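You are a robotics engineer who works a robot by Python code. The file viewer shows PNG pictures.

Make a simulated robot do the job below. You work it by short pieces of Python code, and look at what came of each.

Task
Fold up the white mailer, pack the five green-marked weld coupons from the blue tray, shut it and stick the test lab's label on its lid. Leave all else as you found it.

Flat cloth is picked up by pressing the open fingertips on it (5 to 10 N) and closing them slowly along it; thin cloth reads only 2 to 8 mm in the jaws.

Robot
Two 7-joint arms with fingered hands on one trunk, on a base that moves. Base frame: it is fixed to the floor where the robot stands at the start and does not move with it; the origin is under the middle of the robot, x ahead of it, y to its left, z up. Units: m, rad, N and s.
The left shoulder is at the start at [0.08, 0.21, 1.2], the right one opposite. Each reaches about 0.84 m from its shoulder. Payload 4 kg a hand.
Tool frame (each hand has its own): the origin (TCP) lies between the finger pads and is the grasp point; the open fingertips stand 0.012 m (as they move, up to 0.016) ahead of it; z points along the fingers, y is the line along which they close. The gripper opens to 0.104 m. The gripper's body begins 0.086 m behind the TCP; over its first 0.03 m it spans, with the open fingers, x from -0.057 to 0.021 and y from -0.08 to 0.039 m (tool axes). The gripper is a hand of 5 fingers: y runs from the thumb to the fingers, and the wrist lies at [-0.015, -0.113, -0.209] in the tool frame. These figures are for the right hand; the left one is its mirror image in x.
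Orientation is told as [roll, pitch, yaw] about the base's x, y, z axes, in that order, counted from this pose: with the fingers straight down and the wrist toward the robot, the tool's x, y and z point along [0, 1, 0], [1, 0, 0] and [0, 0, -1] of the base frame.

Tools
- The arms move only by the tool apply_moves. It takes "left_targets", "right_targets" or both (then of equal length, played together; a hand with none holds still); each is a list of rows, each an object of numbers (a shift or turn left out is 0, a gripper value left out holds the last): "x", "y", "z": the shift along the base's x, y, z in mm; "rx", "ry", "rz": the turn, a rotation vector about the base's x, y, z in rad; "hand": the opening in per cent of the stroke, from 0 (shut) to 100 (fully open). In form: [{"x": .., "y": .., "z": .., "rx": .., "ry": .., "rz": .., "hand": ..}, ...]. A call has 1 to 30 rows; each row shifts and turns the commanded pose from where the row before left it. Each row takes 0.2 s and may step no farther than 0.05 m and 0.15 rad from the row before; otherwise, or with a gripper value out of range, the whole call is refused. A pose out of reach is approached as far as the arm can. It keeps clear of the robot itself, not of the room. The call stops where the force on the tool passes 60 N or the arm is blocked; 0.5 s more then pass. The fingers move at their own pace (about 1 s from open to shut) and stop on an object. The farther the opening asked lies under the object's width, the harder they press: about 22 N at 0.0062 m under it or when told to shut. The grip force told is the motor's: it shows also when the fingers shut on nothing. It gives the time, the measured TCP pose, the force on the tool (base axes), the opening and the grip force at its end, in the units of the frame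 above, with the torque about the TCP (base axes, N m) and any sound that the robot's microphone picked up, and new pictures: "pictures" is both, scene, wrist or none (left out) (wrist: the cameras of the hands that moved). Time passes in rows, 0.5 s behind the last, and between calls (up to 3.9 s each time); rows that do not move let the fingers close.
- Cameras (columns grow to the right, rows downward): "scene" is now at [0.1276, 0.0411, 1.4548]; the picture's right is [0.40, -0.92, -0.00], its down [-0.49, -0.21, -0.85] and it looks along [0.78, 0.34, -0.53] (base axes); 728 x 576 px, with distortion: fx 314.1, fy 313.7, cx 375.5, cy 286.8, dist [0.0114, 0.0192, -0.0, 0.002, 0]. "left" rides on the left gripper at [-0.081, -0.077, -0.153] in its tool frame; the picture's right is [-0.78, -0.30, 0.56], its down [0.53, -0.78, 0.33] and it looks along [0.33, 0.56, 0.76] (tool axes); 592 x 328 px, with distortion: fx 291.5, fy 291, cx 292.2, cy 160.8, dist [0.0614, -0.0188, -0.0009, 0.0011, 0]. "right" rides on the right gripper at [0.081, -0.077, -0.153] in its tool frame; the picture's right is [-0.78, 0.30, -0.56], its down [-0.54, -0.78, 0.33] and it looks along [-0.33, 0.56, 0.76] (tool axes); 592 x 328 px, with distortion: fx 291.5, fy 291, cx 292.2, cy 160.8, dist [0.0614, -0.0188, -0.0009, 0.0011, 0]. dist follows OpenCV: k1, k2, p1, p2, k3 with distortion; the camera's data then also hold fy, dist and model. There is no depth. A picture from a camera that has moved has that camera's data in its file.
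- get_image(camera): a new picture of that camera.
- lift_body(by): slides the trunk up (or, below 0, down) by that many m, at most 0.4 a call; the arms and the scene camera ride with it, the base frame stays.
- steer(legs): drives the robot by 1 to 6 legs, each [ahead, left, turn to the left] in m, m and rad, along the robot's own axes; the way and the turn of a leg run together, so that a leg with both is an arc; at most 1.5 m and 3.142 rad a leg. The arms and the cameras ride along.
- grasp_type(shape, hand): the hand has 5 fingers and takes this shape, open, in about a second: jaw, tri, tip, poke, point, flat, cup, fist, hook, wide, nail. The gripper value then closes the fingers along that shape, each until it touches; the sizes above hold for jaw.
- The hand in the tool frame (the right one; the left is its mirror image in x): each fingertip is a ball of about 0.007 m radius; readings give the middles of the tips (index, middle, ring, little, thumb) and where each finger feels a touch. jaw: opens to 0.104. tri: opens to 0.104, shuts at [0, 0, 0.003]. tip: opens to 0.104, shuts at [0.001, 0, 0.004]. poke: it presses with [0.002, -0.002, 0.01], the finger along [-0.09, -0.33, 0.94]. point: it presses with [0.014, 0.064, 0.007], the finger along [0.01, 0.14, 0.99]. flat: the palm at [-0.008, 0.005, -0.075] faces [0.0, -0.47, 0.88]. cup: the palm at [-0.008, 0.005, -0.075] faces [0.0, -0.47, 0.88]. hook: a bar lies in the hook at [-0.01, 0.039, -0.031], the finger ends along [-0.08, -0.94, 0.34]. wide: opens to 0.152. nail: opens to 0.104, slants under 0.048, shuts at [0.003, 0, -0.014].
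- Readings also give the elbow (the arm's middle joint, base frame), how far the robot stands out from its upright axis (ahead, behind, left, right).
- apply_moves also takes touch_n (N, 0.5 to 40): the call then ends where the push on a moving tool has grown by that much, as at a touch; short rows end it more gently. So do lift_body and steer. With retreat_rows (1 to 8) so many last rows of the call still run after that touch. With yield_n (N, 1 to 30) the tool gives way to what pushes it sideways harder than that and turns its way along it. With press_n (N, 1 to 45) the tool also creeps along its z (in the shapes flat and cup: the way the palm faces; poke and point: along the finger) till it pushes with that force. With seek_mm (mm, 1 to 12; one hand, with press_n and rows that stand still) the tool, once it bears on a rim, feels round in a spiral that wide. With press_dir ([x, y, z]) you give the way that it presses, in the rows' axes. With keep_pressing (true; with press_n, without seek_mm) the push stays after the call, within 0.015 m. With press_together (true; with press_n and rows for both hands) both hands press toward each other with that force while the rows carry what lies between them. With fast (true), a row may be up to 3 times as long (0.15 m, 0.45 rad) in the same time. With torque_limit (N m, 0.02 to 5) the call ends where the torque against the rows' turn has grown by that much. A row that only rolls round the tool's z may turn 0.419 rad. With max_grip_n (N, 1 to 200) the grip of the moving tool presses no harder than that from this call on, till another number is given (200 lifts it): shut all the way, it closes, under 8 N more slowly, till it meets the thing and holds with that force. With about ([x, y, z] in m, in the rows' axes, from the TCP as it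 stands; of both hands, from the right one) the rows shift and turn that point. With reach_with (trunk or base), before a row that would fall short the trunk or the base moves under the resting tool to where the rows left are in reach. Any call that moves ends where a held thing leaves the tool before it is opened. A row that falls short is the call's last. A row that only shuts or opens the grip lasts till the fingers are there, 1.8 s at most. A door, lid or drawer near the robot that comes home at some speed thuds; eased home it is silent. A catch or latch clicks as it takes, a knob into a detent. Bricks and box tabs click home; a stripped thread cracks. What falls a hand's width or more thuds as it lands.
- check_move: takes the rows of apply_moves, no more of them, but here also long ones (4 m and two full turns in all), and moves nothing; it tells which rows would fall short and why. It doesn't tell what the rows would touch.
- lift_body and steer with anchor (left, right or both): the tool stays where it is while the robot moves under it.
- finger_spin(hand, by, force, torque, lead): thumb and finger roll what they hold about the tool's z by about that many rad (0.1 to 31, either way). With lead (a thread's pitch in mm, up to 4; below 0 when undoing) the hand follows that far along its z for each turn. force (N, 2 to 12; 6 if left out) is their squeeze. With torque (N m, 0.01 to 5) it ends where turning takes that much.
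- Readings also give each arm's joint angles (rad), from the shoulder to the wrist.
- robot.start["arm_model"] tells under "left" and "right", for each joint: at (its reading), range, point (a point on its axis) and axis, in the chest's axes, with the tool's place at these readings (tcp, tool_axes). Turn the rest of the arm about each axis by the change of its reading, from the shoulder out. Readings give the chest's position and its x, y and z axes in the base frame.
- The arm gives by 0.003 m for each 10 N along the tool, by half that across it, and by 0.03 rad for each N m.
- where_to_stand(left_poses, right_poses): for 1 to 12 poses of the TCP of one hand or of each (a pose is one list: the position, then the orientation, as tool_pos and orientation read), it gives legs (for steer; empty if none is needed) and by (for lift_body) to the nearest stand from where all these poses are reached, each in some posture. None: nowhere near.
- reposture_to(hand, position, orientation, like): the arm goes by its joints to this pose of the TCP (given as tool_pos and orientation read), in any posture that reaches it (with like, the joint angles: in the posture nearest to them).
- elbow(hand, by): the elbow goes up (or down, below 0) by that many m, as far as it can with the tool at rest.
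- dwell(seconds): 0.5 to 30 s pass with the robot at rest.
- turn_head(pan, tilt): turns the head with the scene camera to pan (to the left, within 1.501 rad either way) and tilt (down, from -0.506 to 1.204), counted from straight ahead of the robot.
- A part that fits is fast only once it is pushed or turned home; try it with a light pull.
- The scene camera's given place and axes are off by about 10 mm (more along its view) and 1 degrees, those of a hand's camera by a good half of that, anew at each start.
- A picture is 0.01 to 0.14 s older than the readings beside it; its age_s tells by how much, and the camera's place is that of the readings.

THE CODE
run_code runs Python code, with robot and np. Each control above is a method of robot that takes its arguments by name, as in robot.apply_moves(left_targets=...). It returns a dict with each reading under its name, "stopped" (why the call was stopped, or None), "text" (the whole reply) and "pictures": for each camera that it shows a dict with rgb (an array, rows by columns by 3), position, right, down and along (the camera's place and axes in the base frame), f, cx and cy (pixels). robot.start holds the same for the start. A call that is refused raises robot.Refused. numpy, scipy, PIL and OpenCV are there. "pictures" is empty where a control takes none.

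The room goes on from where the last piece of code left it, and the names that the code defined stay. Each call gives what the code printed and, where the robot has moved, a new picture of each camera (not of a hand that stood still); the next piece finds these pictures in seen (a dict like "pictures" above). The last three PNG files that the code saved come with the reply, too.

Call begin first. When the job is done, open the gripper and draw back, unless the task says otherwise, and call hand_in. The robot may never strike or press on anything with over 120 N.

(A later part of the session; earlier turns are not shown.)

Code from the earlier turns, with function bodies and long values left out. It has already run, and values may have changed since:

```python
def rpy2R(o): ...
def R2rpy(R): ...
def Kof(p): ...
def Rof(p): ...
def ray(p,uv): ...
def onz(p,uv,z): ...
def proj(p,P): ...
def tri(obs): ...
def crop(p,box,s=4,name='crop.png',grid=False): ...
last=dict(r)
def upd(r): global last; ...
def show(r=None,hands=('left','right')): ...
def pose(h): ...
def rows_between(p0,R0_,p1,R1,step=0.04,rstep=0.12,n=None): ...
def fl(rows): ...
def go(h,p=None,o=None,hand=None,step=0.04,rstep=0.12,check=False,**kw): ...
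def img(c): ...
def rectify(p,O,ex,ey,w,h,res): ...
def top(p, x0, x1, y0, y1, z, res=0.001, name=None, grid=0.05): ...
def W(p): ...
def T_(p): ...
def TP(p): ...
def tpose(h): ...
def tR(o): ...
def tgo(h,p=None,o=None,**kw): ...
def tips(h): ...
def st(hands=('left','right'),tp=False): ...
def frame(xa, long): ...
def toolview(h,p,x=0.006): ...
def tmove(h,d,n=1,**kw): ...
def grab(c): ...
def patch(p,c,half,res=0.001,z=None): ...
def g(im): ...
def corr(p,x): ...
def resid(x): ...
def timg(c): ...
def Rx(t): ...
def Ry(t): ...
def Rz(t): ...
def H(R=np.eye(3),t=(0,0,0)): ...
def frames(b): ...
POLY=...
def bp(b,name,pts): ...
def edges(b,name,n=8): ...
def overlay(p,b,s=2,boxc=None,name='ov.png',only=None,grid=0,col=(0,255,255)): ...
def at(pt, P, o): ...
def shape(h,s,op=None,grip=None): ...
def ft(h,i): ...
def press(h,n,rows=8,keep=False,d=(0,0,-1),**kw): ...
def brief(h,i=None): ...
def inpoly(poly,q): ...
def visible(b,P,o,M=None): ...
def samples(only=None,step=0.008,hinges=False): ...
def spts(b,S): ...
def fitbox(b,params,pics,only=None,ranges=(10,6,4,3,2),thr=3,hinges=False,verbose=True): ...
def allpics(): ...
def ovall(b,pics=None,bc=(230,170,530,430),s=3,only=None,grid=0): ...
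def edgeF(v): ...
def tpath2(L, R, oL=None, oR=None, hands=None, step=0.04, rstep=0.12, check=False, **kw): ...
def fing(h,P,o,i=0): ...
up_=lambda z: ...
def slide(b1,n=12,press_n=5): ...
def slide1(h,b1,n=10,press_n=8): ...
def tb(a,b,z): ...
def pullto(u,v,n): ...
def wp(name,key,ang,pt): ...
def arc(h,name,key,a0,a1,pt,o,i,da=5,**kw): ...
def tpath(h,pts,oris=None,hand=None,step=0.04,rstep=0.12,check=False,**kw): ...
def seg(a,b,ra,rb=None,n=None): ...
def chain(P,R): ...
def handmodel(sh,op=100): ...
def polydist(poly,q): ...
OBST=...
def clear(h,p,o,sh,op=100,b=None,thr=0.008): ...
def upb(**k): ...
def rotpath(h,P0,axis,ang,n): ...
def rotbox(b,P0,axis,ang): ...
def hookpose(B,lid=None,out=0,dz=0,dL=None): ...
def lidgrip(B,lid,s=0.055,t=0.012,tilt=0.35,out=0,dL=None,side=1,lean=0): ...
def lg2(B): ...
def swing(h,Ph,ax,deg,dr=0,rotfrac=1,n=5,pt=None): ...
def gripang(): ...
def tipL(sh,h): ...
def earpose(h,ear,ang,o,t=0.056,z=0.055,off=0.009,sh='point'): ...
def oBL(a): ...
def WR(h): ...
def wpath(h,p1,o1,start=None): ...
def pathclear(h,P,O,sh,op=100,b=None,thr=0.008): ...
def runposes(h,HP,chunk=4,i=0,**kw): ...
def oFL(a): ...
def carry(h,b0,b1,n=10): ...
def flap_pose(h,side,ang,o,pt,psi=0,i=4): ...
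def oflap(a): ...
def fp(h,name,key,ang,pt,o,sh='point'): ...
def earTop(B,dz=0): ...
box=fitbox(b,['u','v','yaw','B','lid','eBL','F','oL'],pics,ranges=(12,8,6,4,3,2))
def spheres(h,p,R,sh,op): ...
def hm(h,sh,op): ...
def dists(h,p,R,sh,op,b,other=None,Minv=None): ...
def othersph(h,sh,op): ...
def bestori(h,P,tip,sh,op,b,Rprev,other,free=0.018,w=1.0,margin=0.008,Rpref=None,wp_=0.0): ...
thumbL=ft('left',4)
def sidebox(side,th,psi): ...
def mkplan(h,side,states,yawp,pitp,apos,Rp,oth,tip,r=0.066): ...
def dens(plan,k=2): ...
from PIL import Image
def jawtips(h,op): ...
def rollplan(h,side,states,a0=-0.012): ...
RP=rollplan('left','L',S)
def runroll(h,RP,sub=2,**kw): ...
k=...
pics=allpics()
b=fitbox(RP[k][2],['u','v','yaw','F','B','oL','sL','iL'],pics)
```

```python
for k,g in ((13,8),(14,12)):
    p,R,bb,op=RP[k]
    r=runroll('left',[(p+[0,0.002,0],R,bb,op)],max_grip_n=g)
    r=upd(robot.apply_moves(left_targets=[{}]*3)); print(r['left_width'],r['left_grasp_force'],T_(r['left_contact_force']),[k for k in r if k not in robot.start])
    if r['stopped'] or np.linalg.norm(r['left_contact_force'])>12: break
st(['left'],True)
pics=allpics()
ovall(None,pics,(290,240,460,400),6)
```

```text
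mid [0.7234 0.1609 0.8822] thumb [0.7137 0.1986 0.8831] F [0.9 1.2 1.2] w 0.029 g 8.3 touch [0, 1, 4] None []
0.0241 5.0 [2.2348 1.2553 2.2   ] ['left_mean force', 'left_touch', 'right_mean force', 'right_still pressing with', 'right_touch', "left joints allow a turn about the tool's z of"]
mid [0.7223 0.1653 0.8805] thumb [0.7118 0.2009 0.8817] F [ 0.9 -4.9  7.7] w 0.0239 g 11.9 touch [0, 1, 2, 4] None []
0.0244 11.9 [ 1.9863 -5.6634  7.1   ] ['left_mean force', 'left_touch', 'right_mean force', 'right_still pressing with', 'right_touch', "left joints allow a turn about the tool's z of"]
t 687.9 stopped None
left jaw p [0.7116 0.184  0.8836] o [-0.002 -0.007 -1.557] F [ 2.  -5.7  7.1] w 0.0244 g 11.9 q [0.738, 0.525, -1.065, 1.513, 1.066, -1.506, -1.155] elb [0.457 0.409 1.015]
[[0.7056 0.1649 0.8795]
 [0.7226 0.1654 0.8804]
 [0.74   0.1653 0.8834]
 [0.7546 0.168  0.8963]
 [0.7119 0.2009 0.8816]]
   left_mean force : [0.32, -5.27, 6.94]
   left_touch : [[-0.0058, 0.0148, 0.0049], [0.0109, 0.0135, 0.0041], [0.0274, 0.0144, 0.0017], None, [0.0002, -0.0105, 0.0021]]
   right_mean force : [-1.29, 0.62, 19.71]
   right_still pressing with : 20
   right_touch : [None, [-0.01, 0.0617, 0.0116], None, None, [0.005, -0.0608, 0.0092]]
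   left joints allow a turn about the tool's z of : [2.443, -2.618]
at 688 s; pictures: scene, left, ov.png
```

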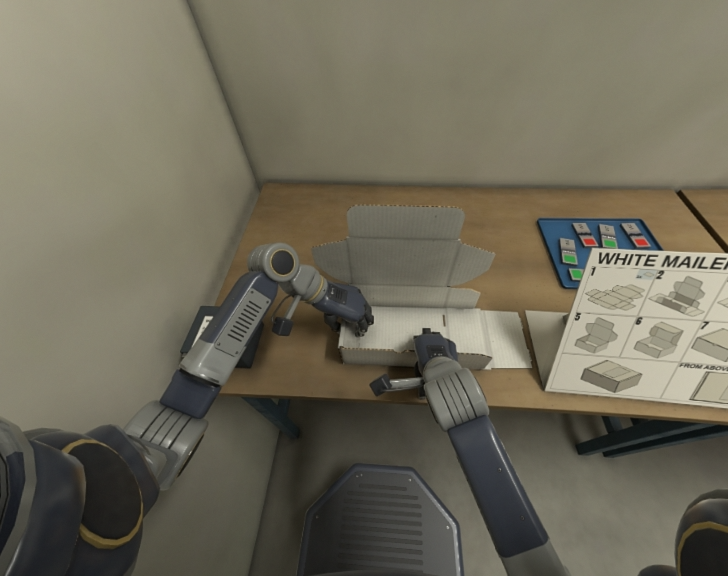

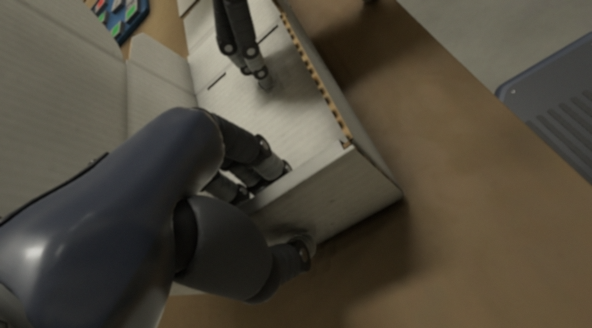

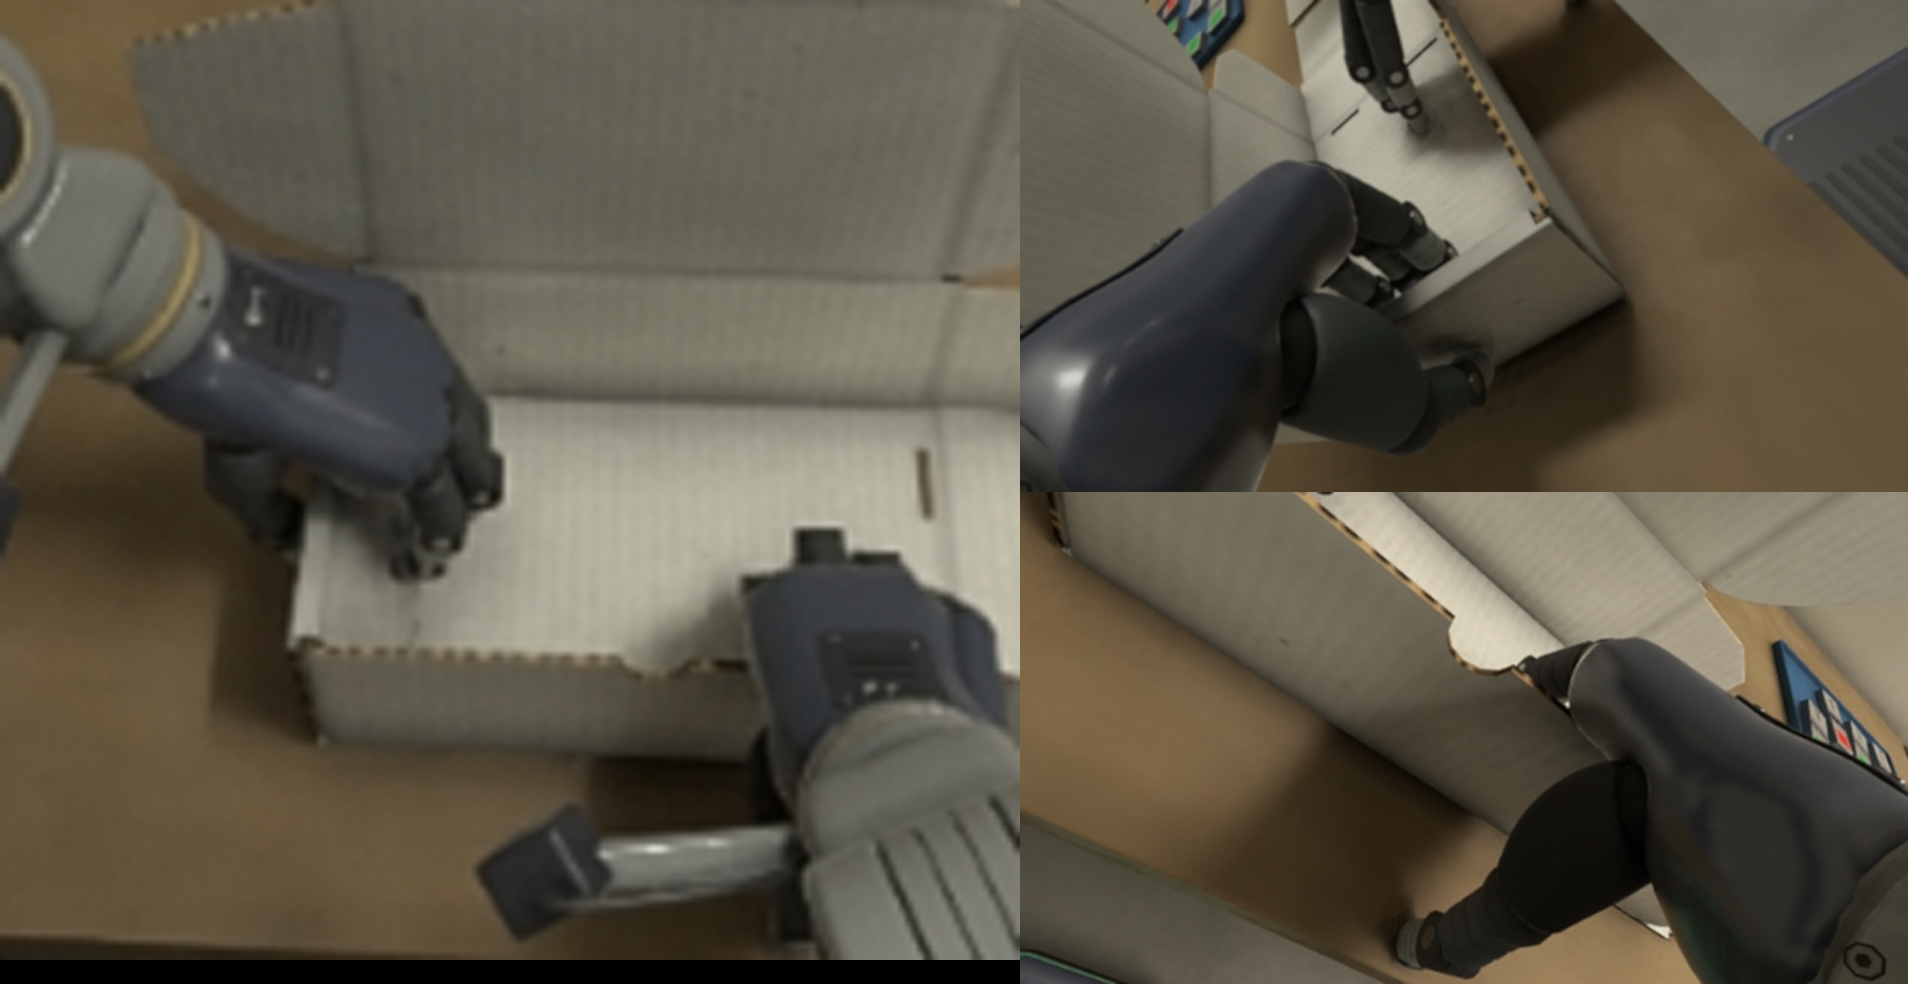

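```python
def extra(r): return {k:r[k] for k in r if k not in robot.start and not any(s in k for s in ('touch','mean force','still pressing','joints allow'))}
for g in (20,30,40):
    r=upd(robot.apply_moves(left_targets=[{'hand':5}]+[{}]*4,max_grip_n=g)); print(g,r['left_width'],r['left_grasp_force'],np.round(T_(r['left_contact_force']),1),tips('left')[[1,4]].ravel(),extra(r))
    if r['left_width']<0.013: break
pics=allpics()
ovall(None,pics,(290,240,460,400),6)
```

```text
20 0.0213 20.2 [ 2.4 -3.5  7.8] [0.7227 0.1647 0.8799 0.7097 0.1981 0.8816] {}
30 0.0209 22.0 [ 0.5 -2.   6.2] [0.7222 0.1672 0.8813 0.7103 0.1991 0.8814] {}
40 0.0208 21.9 [ 0.6 -1.1  5.8] [0.7226 0.169  0.8807 0.71   0.1988 0.8797] {}
at 694 s; pictures: scene, left, ov.png
```

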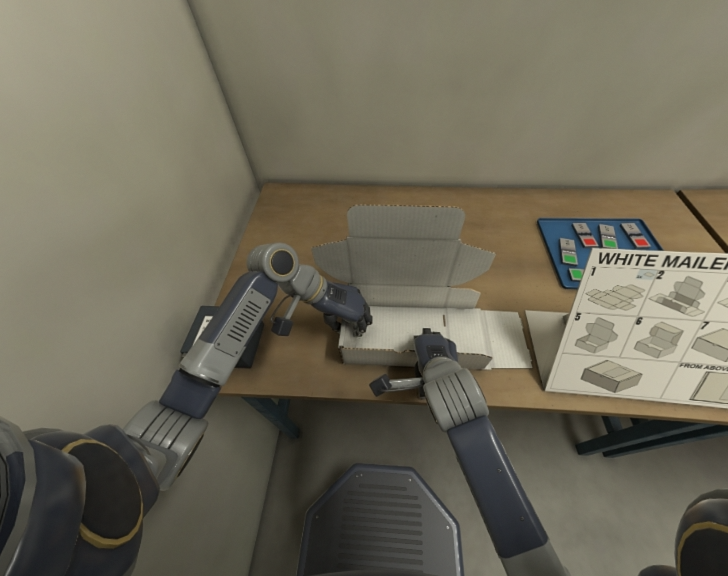

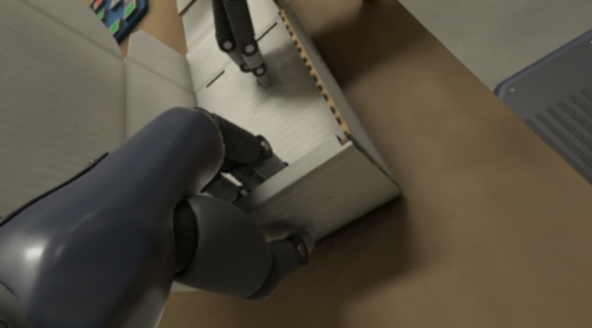

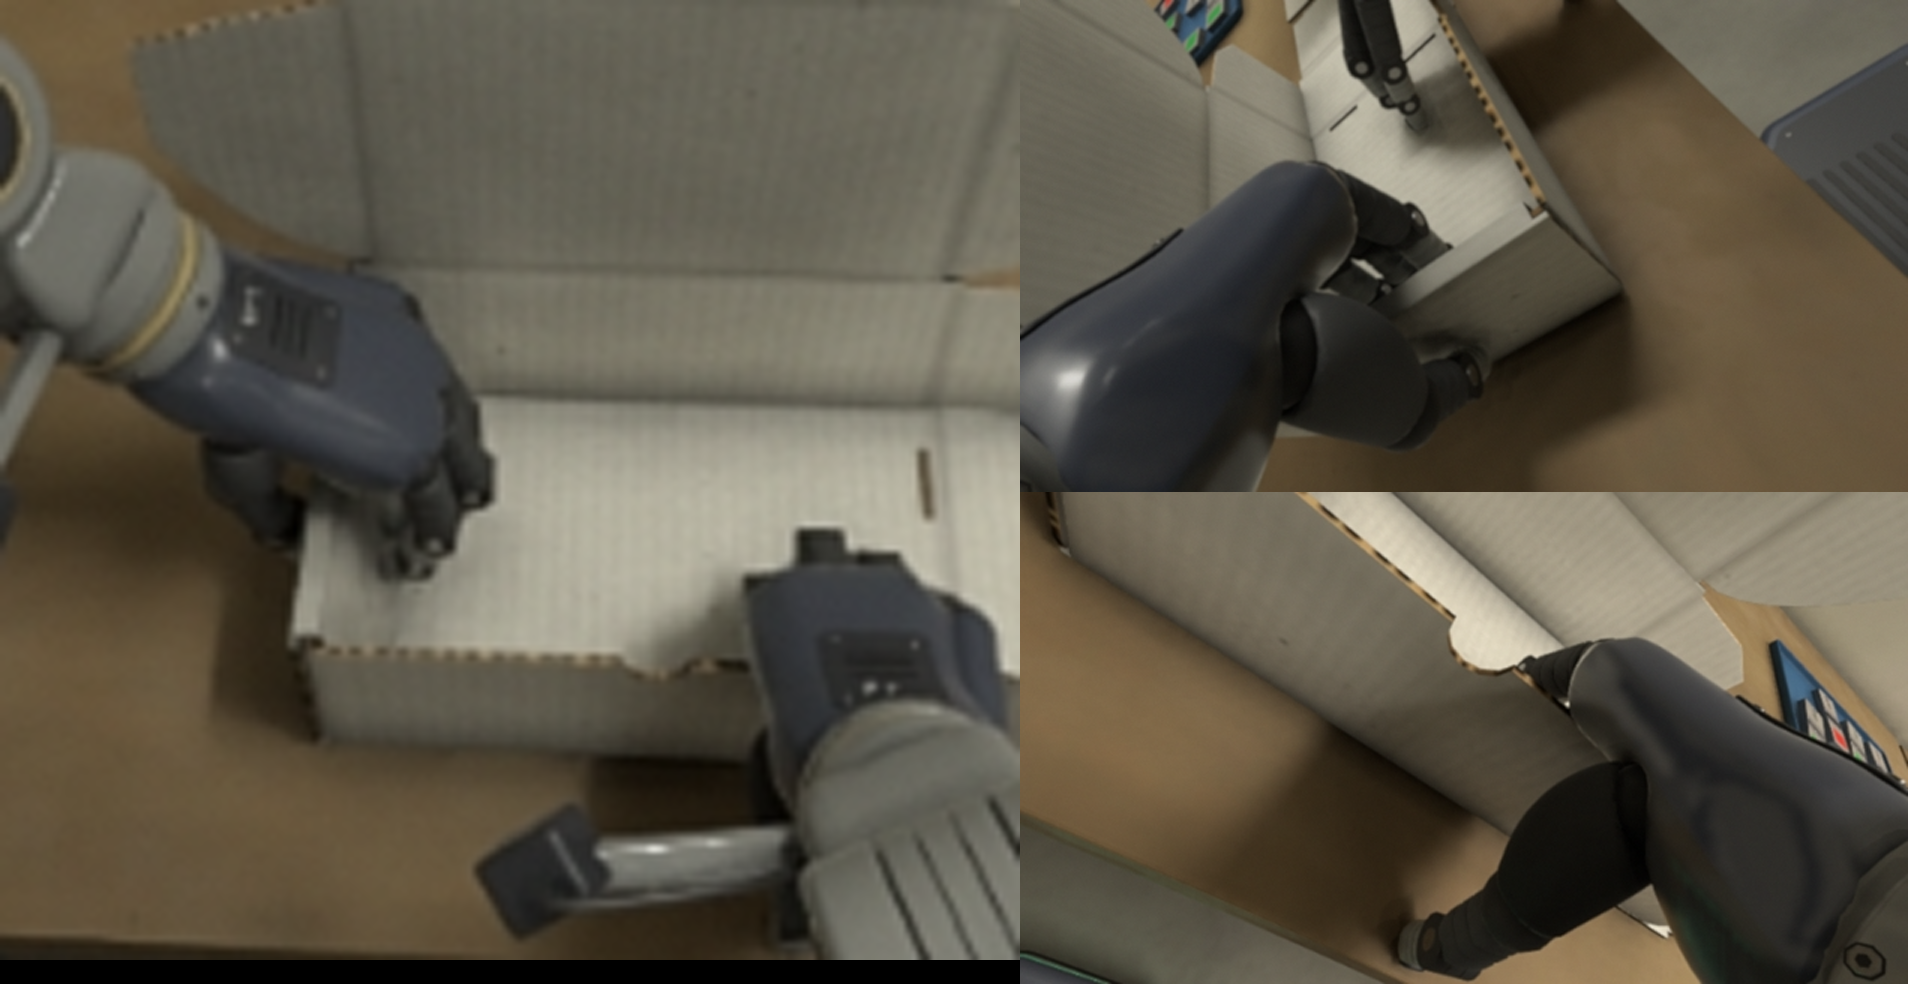

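```python
b=fitbox(upb(oL=90,sL=85,iL=85),['u','v','yaw','F','B','lid'],pics,only=['lid','tuck','dR','dL','oR','iR','eBR','eFR','F','B'])
b=dict(b,oL=90,sL=85,iL=85)
a1=overlay(pics[0],None,14,(330,310,380,370),None)
a2=overlay(pics[0],b,14,(330,310,380,370),None,only=['iL','oL','sL','F'])
Image.fromarray(np.hstack([a1,a2])).save('ov.png')
a1=overlay(pics[1],None,4,(200,100,420,300),None)
a2=overlay(pics[1],b,4,(200,100,420,300),None,only=['iL','oL','sL','F'])
Image.fromarray(np.hstack([a1,a2])).save('ov2.png')
print(last['left_touch'],last['left_fingertips'])
```

```text
{'u': 0.7237, 'v': 0.0751, 'yaw': 0.0216, 'F': 90.9, 'B': 86.3, 'lid': 3.5} n [184, 51, 27] med 0.27
[[-0.0051, 0.0126, 0.0034], [0.0107, 0.0111, 0.0038], [0.0275, 0.011, 0.0005], None, [-0.0001, -0.0089, 0.002]] [[-0.0062, 0.0163, 0.0027], [0.0111, 0.0158, 0.0018], [0.0272, 0.0159, -0.0011], [0.0429, 0.0158, -0.0119], [-0.001, -0.0142, 0.0026]]
at 694 s; pictures: ov.png, ov2.png
```

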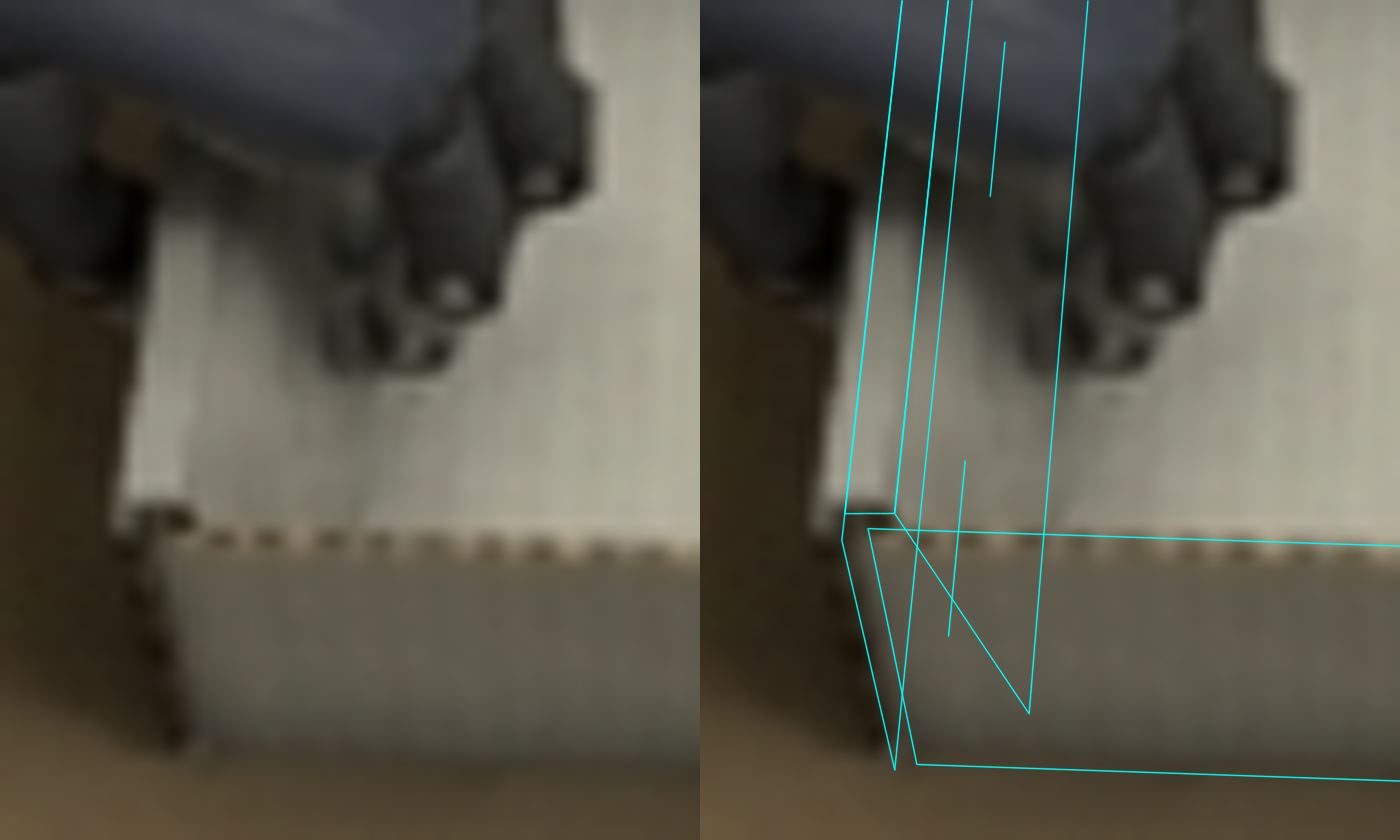

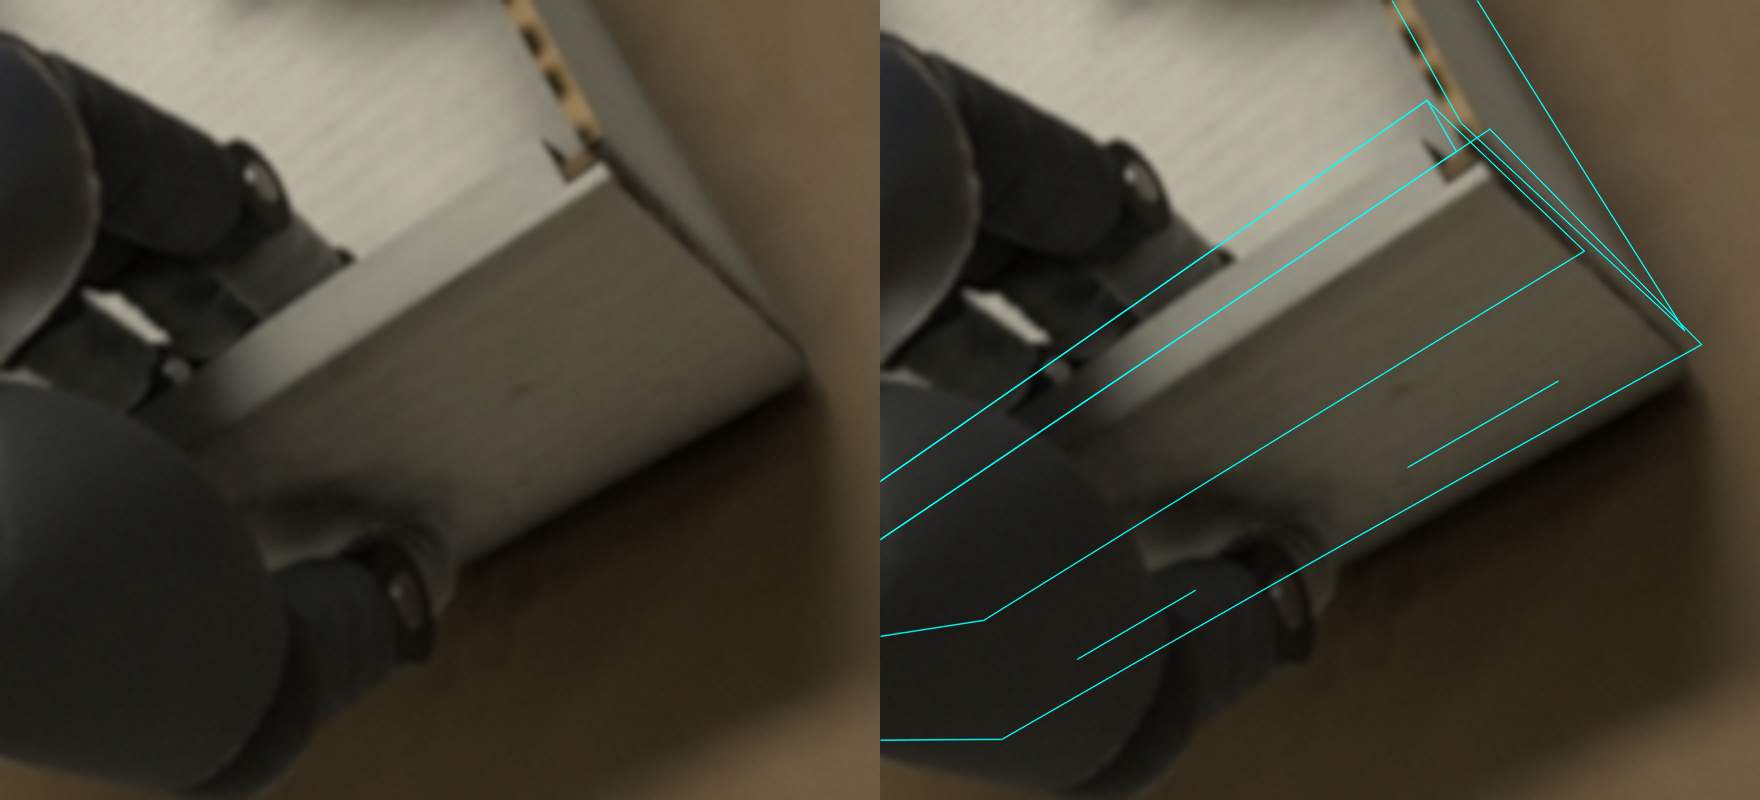

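```python
def rep(h,r):
    print(h,'w',r[h+'_width'],'g',r[h+'_grasp_force'],'F',np.round(T_(r[h+'_contact_force']),1),'p',tpose(h)[0],'tips',tips(h)[[1,4]].ravel(),r['stopped'] or '',extra(r) or '')
r=upd(robot.apply_moves(left_targets=[{'hand':5}]+[{}]*3,max_grip_n=4)); rep('left',r)
r=tmove('left',[0,-0.003,-0.014],4); rep('left',r)
r=tmove('left',[0,0,0.001],1); rep('left',r)
r=upd(robot.apply_moves(left_targets=[{'hand':0}]+[{}]*4,max_grip_n=200)); rep('left',r)
print(last['left_touch'])
```

```text
left w 0.022 g 4.2 F [ 0.8 -1.8  2.4] p [0.7116 0.1854 0.8815] tips [0.7235 0.1693 0.8774 0.7117 0.2007 0.8799]  
left w 0.0222 g 4.0 F [ 0.3 -1.1  4.6] p [0.7124 0.1826 0.8663] tips [0.7243 0.1665 0.8622 0.7117 0.2007 0.8641]  
left w 0.0216 g 3.6 F [-1.  -0.8  0.1] p [0.7123 0.182  0.8671] tips [0.7242 0.1659 0.8629 0.7116 0.2001 0.8649]  
left w 0.0156 g 21.8 F [-2.   6.9 -0.7] p [0.7122 0.1861 0.866 ] tips [0.722  0.1741 0.8639 0.7117 0.197  0.8653]  
[[-0.0047, 0.007, 0.0034], [0.0109, 0.0075, 0.0025], None, None, [-0.0001, -0.0054, 0.0012]]
at 701 s; pictures: scene, left
```

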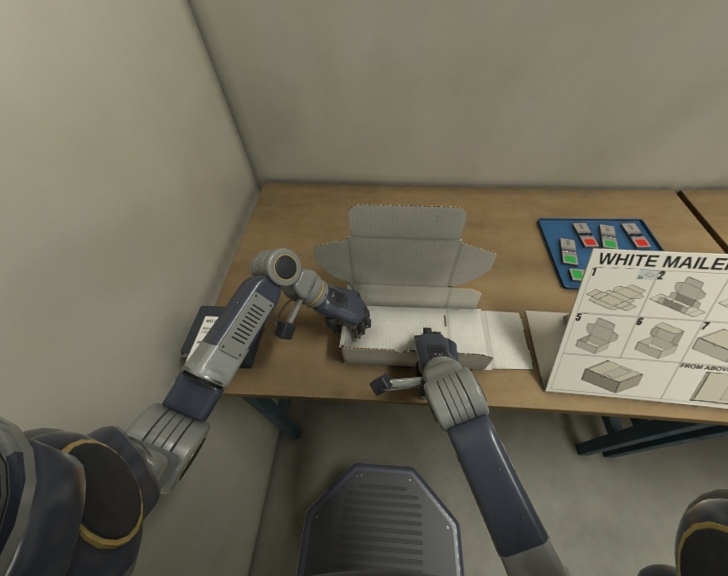

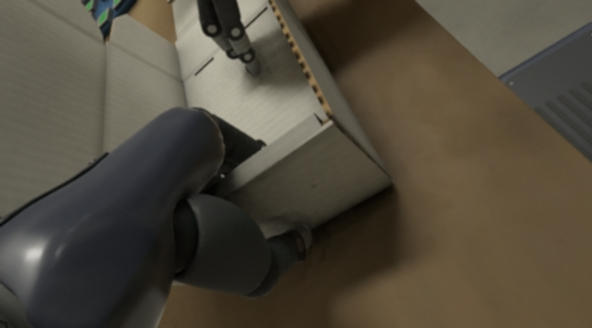

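```python
for i in range(4):
    r=tmove('left',[0,0.003,0],1); rep('left',r)
    if T_(r['left_contact_force'])[1]<-5 or extra(r): break
print(last['left_touch'],last['left_fingertips'])
pics=allpics()
b=fitbox(upb(oL=90,sL=85,iL=85),['u','v','yaw','F','B','lid'],pics,only=['lid','tuck','dR','dL','oR','iR','eBR','eFR','F','B'])
b=dict(b,oL=90,sL=90,iL=90)
a1=overlay(pics[0],None,14,(330,310,380,370),None)
a2=overlay(pics[0],b,14,(330,310,380,370),None,only=['iL','oL','sL','F'])
Image.fromarray(np.hstack([a1,a2])).save('ov.png')
```

```text
left w 0.0108 g 22.2 F [-0.2  3.1  0.9] p [0.7128 0.1883 0.8662] tips [0.7246 0.1782 0.8644 0.713  0.1983 0.8643]  
left w 0.0109 g 21.8 F [ 1.4 -0.4 -0.1] p [0.7127 0.1888 0.8664] tips [0.7233 0.1782 0.8641 0.7122 0.197  0.8651]  
left w 0.0088 g 22.1 F [ 0.  -4.9  0.5] p [0.7119 0.1899 0.8681] tips [0.7224 0.179  0.8652 0.7114 0.1984 0.8663]  
left w 0.0082 g 22.1 F [ 0.1 -6.4  0.5] p [0.7111 0.1906 0.8663] tips [0.7216 0.1797 0.8634 0.7105 0.1991 0.8645]  
[[-0.0067, 0.006, 0.0033], [0.0107, 0.0066, 0.0021], None, [0.0418, 0.0056, -0.012], [-0.0003, -0.0026, 0.0012]] [[-0.0057, 0.0111, 0.0033], [0.0104, 0.011, 0.0029], [0.0283, 0.0141, -0.0007], [0.0424, 0.0105, -0.012], [-0.0004, -0.0085, 0.0018]]
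{'u': 0.7237, 'v': 0.0757, 'yaw': 0.0242, 'F': 91.0, 'B': 86.0, 'lid': 3.8} n [185, 42, 29] med 0.28
at 705 s; pictures: scene, left, ov.png
```

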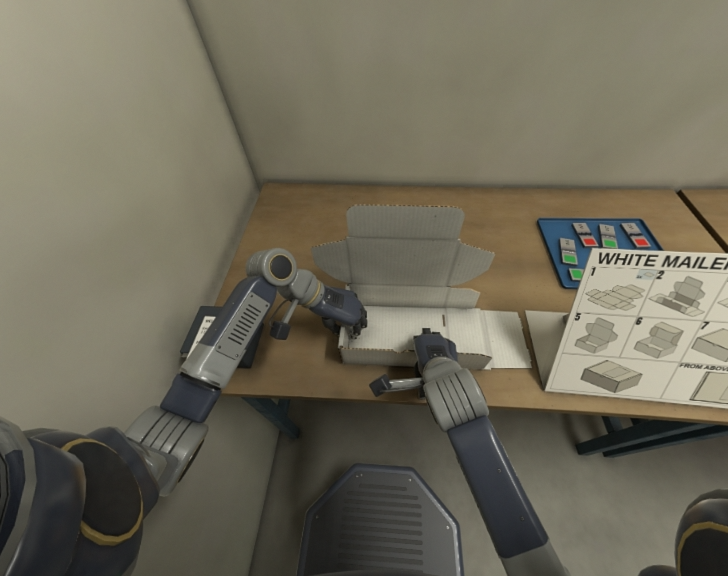

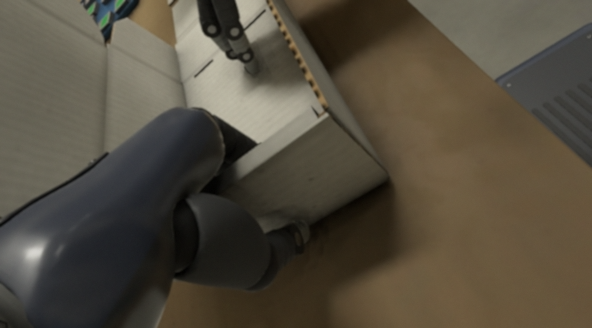

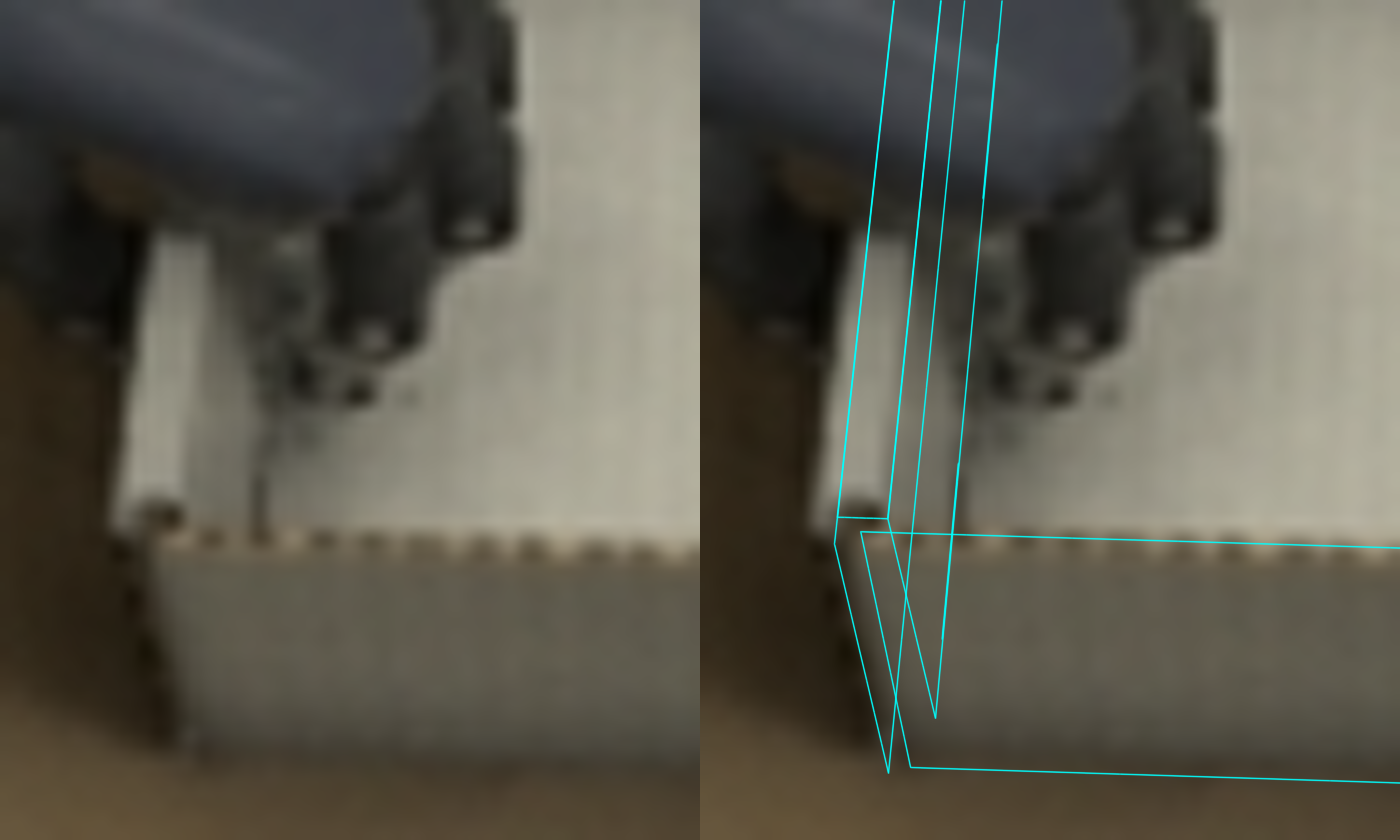

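```python
print(list(robot.start.keys()))
r=tmove('left',[0,-0.004,0],1); rep('left',r)
r=upd(robot.apply_moves(left_targets=[{'hand':45}]+[{}]*3)); rep('left',r); print(r['text'][:300])
r=tmove('left',[0,0,0.10],4); rep('left',r)
pics=allpics()
b=fitbox(upb(oL=90,sL=90,iL=90),['u','v','yaw','F','B','lid'],pics,only=['lid','tuck','dR','dL','oR','iR','eBR','eFR','F','B'])
b=dict(b,oL=90,sL=90,iL=90)
a1=overlay(pics[0],None,10,(325,280,395,370),None)
a2=overlay(pics[0],b,10,(325,280,395,370),None,only=['iL','oL','sL','F'])
Image.fromarray(np.hstack([a1,a2])).save('ov.png')
```

```text
['stopped', 'text', 't', 'left_tool_pos', 'left_orientation', 'left_contact_force', 'left_wrist_torque', 'left_width', 'left_grasp_force', 'left_shape', 'left_fingertips', 'left_joint angles', 'left_elbow', 'right_tool_pos', 'right_orientation', 'right_contact_force', 'right_wrist_torque', 'right_width', 'right_grasp_force', 'right_shape', 'right_fingertips', 'right_joint angles', 'right_elbow', 'trunk travel left (down, up)', 'robot x, y, heading', 'stands out', 'chest position', 'chest axes', 'head pan, tilt', 'pictures', 'arm_model']
left w 0.0082 g 22.6 F [-0.5 -2.5 -0.3] p [0.7107 0.1901 0.8664] tips [0.7203 0.1799 0.8643 0.7112 0.199  0.8634]  
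left w 0.0456 g 0.0 F [-0.3 -0.2 -1. ] p [0.7127 0.1894 0.8681] tips [0.724  0.1591 0.8635 0.712  0.2197 0.8651]  {'heard': 'click, click, click, click'}
t: 709.8
left_tool_pos: [0.7332, 0.0786, 0.8681]
left_orientation: [-0.001, 0.001, -1.706]
left_contact_force: [-0.3, -0.2, -1.0]
left_mean force: [-0.5, -0.52, -0.05]
left_wrist_torque: [-0.01, 0.02, 0.02]
left_width: 0.0456
left_grasp_force: 0.0
left_shape: jaw
left_fingertips: [[-0.0066, 0.0299, 
left w 0.0456 g 0.0 F [ 0.9 -0.4 -0.3] p [0.7108 0.1927 0.9674] tips [0.7222 0.1624 0.9628 0.7102 0.223  0.9644]  
{'u': 0.7239, 'v': 0.0757, 'yaw': 0.0217, 'F': 90.7, 'B': 86.7, 'lid': 2.9} n [183, 80, 28] med 0.26
at 711 s; pictures: scene, left, ov.png
```

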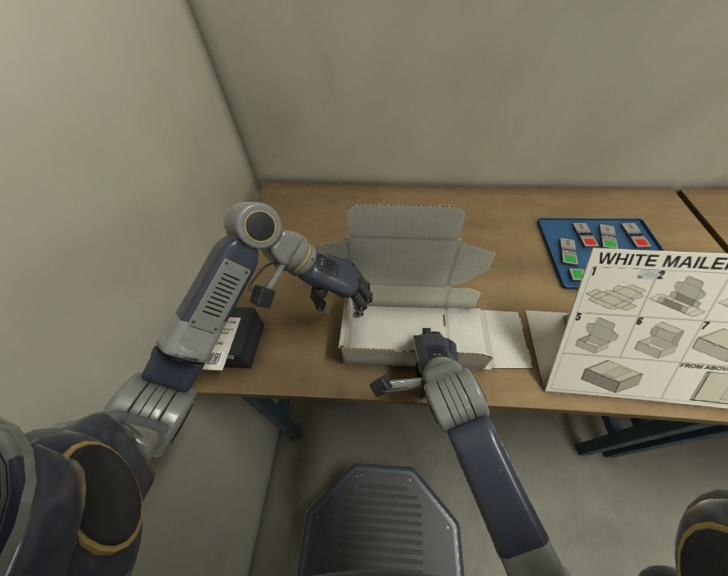

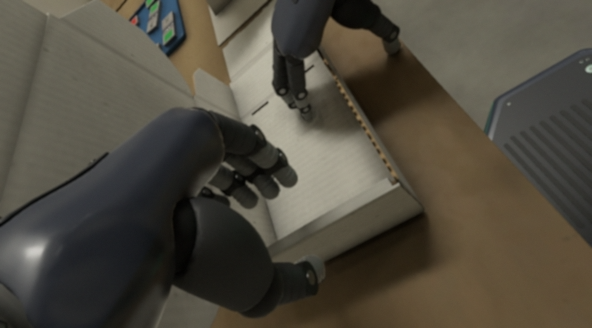

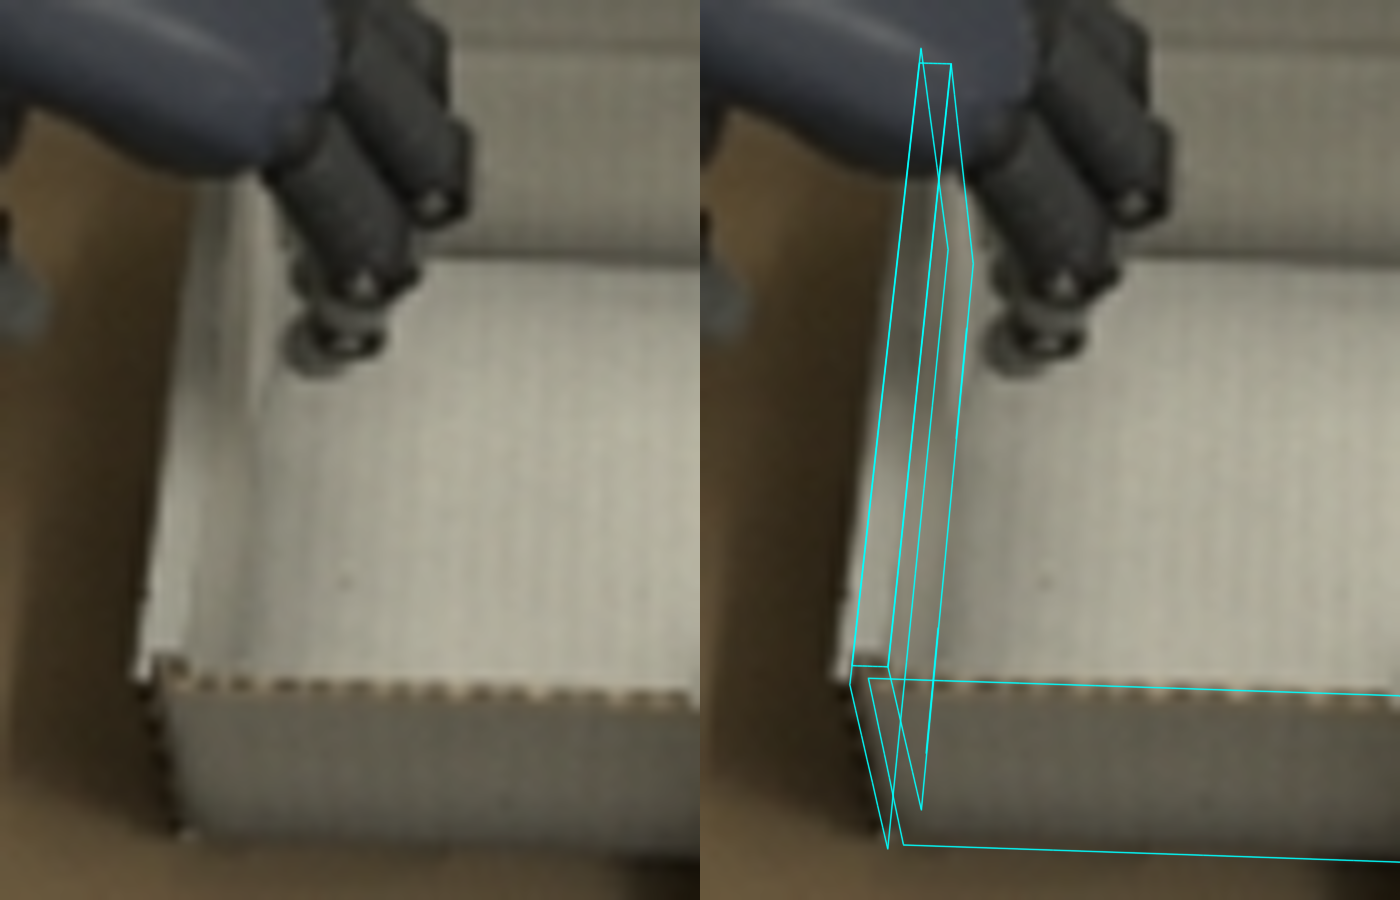

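```python
box.update(b); box.update(eFL=90,eBL=90)
print(thumbL, OBST, {k:np.round(v,4).tolist() for k,v in POLY.items() if k in('eFR','eBR','dR','tuck','lid','iR','oR','F')})
```

```text
[-0.0015 -0.0297 -0.0152] {'disp': ([0.59, 0.386, 0.85], [0.735, 0.5, 0.922]), 'wall': ([-1, 0.535, 0], [3, 1, 3]), 'backwall': ([1.28, -3, 0], [2, 1, 3]), 'table': ([0.574, -0.8, 0.8], [1.26, 0.52, 0.85])} {'F': [[0.0, -0.1125], [0.0, 0.1125], [-0.082, 0.1125], [-0.082, 0.01], [-0.072, 0.0], [-0.082, -0.01], [-0.082, -0.1125]], 'lid': [[0.0, -0.105], [0.0, 0.105], [0.146, 0.105], [0.146, -0.105]], 'tuck': [[0.0, -0.101], [0.0, 0.101], [0.06, 0.101], [0.072, 0.096], [0.076, 0.085], [0.076, -0.085], [0.072, -0.096], [0.06, -0.101]], 'eFR': [[-0.003, 0.0], [-0.004, -0.07], [-0.064, -0.07], [-0.077, -0.045], [-0.08, 0.0]], 'eBR': [[0.002, 0.0], [0.003, -0.07], [0.063, -0.07], [0.076, -0.045], [0.079, 0.0]], 'dR': [[0.002, 0.0], [0.006, -0.02], [0.022, -0.042], [0.062, -0.074], [0.113, -0.074], [0.139, 0.0]], 'oR': [[-0.076, 0.0], [-0.076, -0.083], [0.076, -0.083], [0.076, 0.0]], 'iR': [[-0.072, 0.0], [-0.069, -0.078], [0.069, -0.078], [0.072, 0.0]]}
at 711 s; pictures: none, as the robot has not moved
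```

```python
yw=box['yaw']
o=[0,0.08,-np.pi/2+yw]
p=tb(0.0,0.1127,0.062)
print(clear('left',p,o,'jaw',45,thr=0.004))
tgo('left',p+up_(0.05),o); tgo('left',p,o)
r=tmove('right',[0,0,0.11],4); rep('right',r)
r=upd(robot.apply_moves(left_targets=[{'hand':0}]+[{}]*3,max_grip_n=10)); rep('left',r)
for i in range(4):
    r=tmove('left',[0,0.03,0],3); e=T_(r['left_elbow']); rep('left',r); print(e)
    if e[1]>0.435:
        upd(robot.elbow(hand='left',by=-0.03)); print(T_(last['left_elbow']))
pics=allpics()
b=fitbox(upb(v=box['v']+0.12),['u','v','yaw','F','B','lid'],pics)
ovall(b,pics,(220,140,560,440))
```

```text
[]
right w 0.101 g 0.0 F [-0.7  0.2  0.6] p [0.6387 0.0233 0.9562] tips [0.698  0.0144 0.9525 0.5794 0.0215 0.9544]  
left w 0.0038 g 9.9 F [ 0.9 -0.6  0.3] p [0.7231 0.1887 0.9101] tips [0.7346 0.1804 0.905  0.7223 0.2009 0.9078]  
left w 0.0038 g 9.8 F [ 0.5 -0.2 -0.4] p [0.7237 0.2166 0.9088] tips [0.7342 0.2085 0.905  0.7224 0.2282 0.9068]  
[0.4756 0.4264 1.0309]
left w 0.004 g 10.3 F [ 0.4 -0.5  0. ] p [0.7217 0.2494 0.9104] tips [0.7322 0.2412 0.9067 0.7222 0.2607 0.9083]  
[0.4648 0.4325 1.0298]
left w 0.004 g 10.3 F [-1.1  0.3 -0.7] p [0.7197 0.2767 0.9096] tips [0.7307 0.2686 0.9061 0.7203 0.288  0.9075]  
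[0.4568 0.4412 1.0312]
[0.4573 0.3851 1.0026]
left w 0.0038 g 10.3 F [0.2 0.1 0.7] p [0.7208 0.3081 0.9087] tips [0.7315 0.3005 0.9037 0.7213 0.3195 0.9066]  
[0.457  0.3918 1.0097]
{'u': 0.7297, 'v': 0.1954, 'yaw': 0.0717, 'F': 90.0, 'B': 86.4, 'lid': 3.5} n [180, 63, 94] med 0.28
at 726 s; pictures: scene, right, left, ov.png
```

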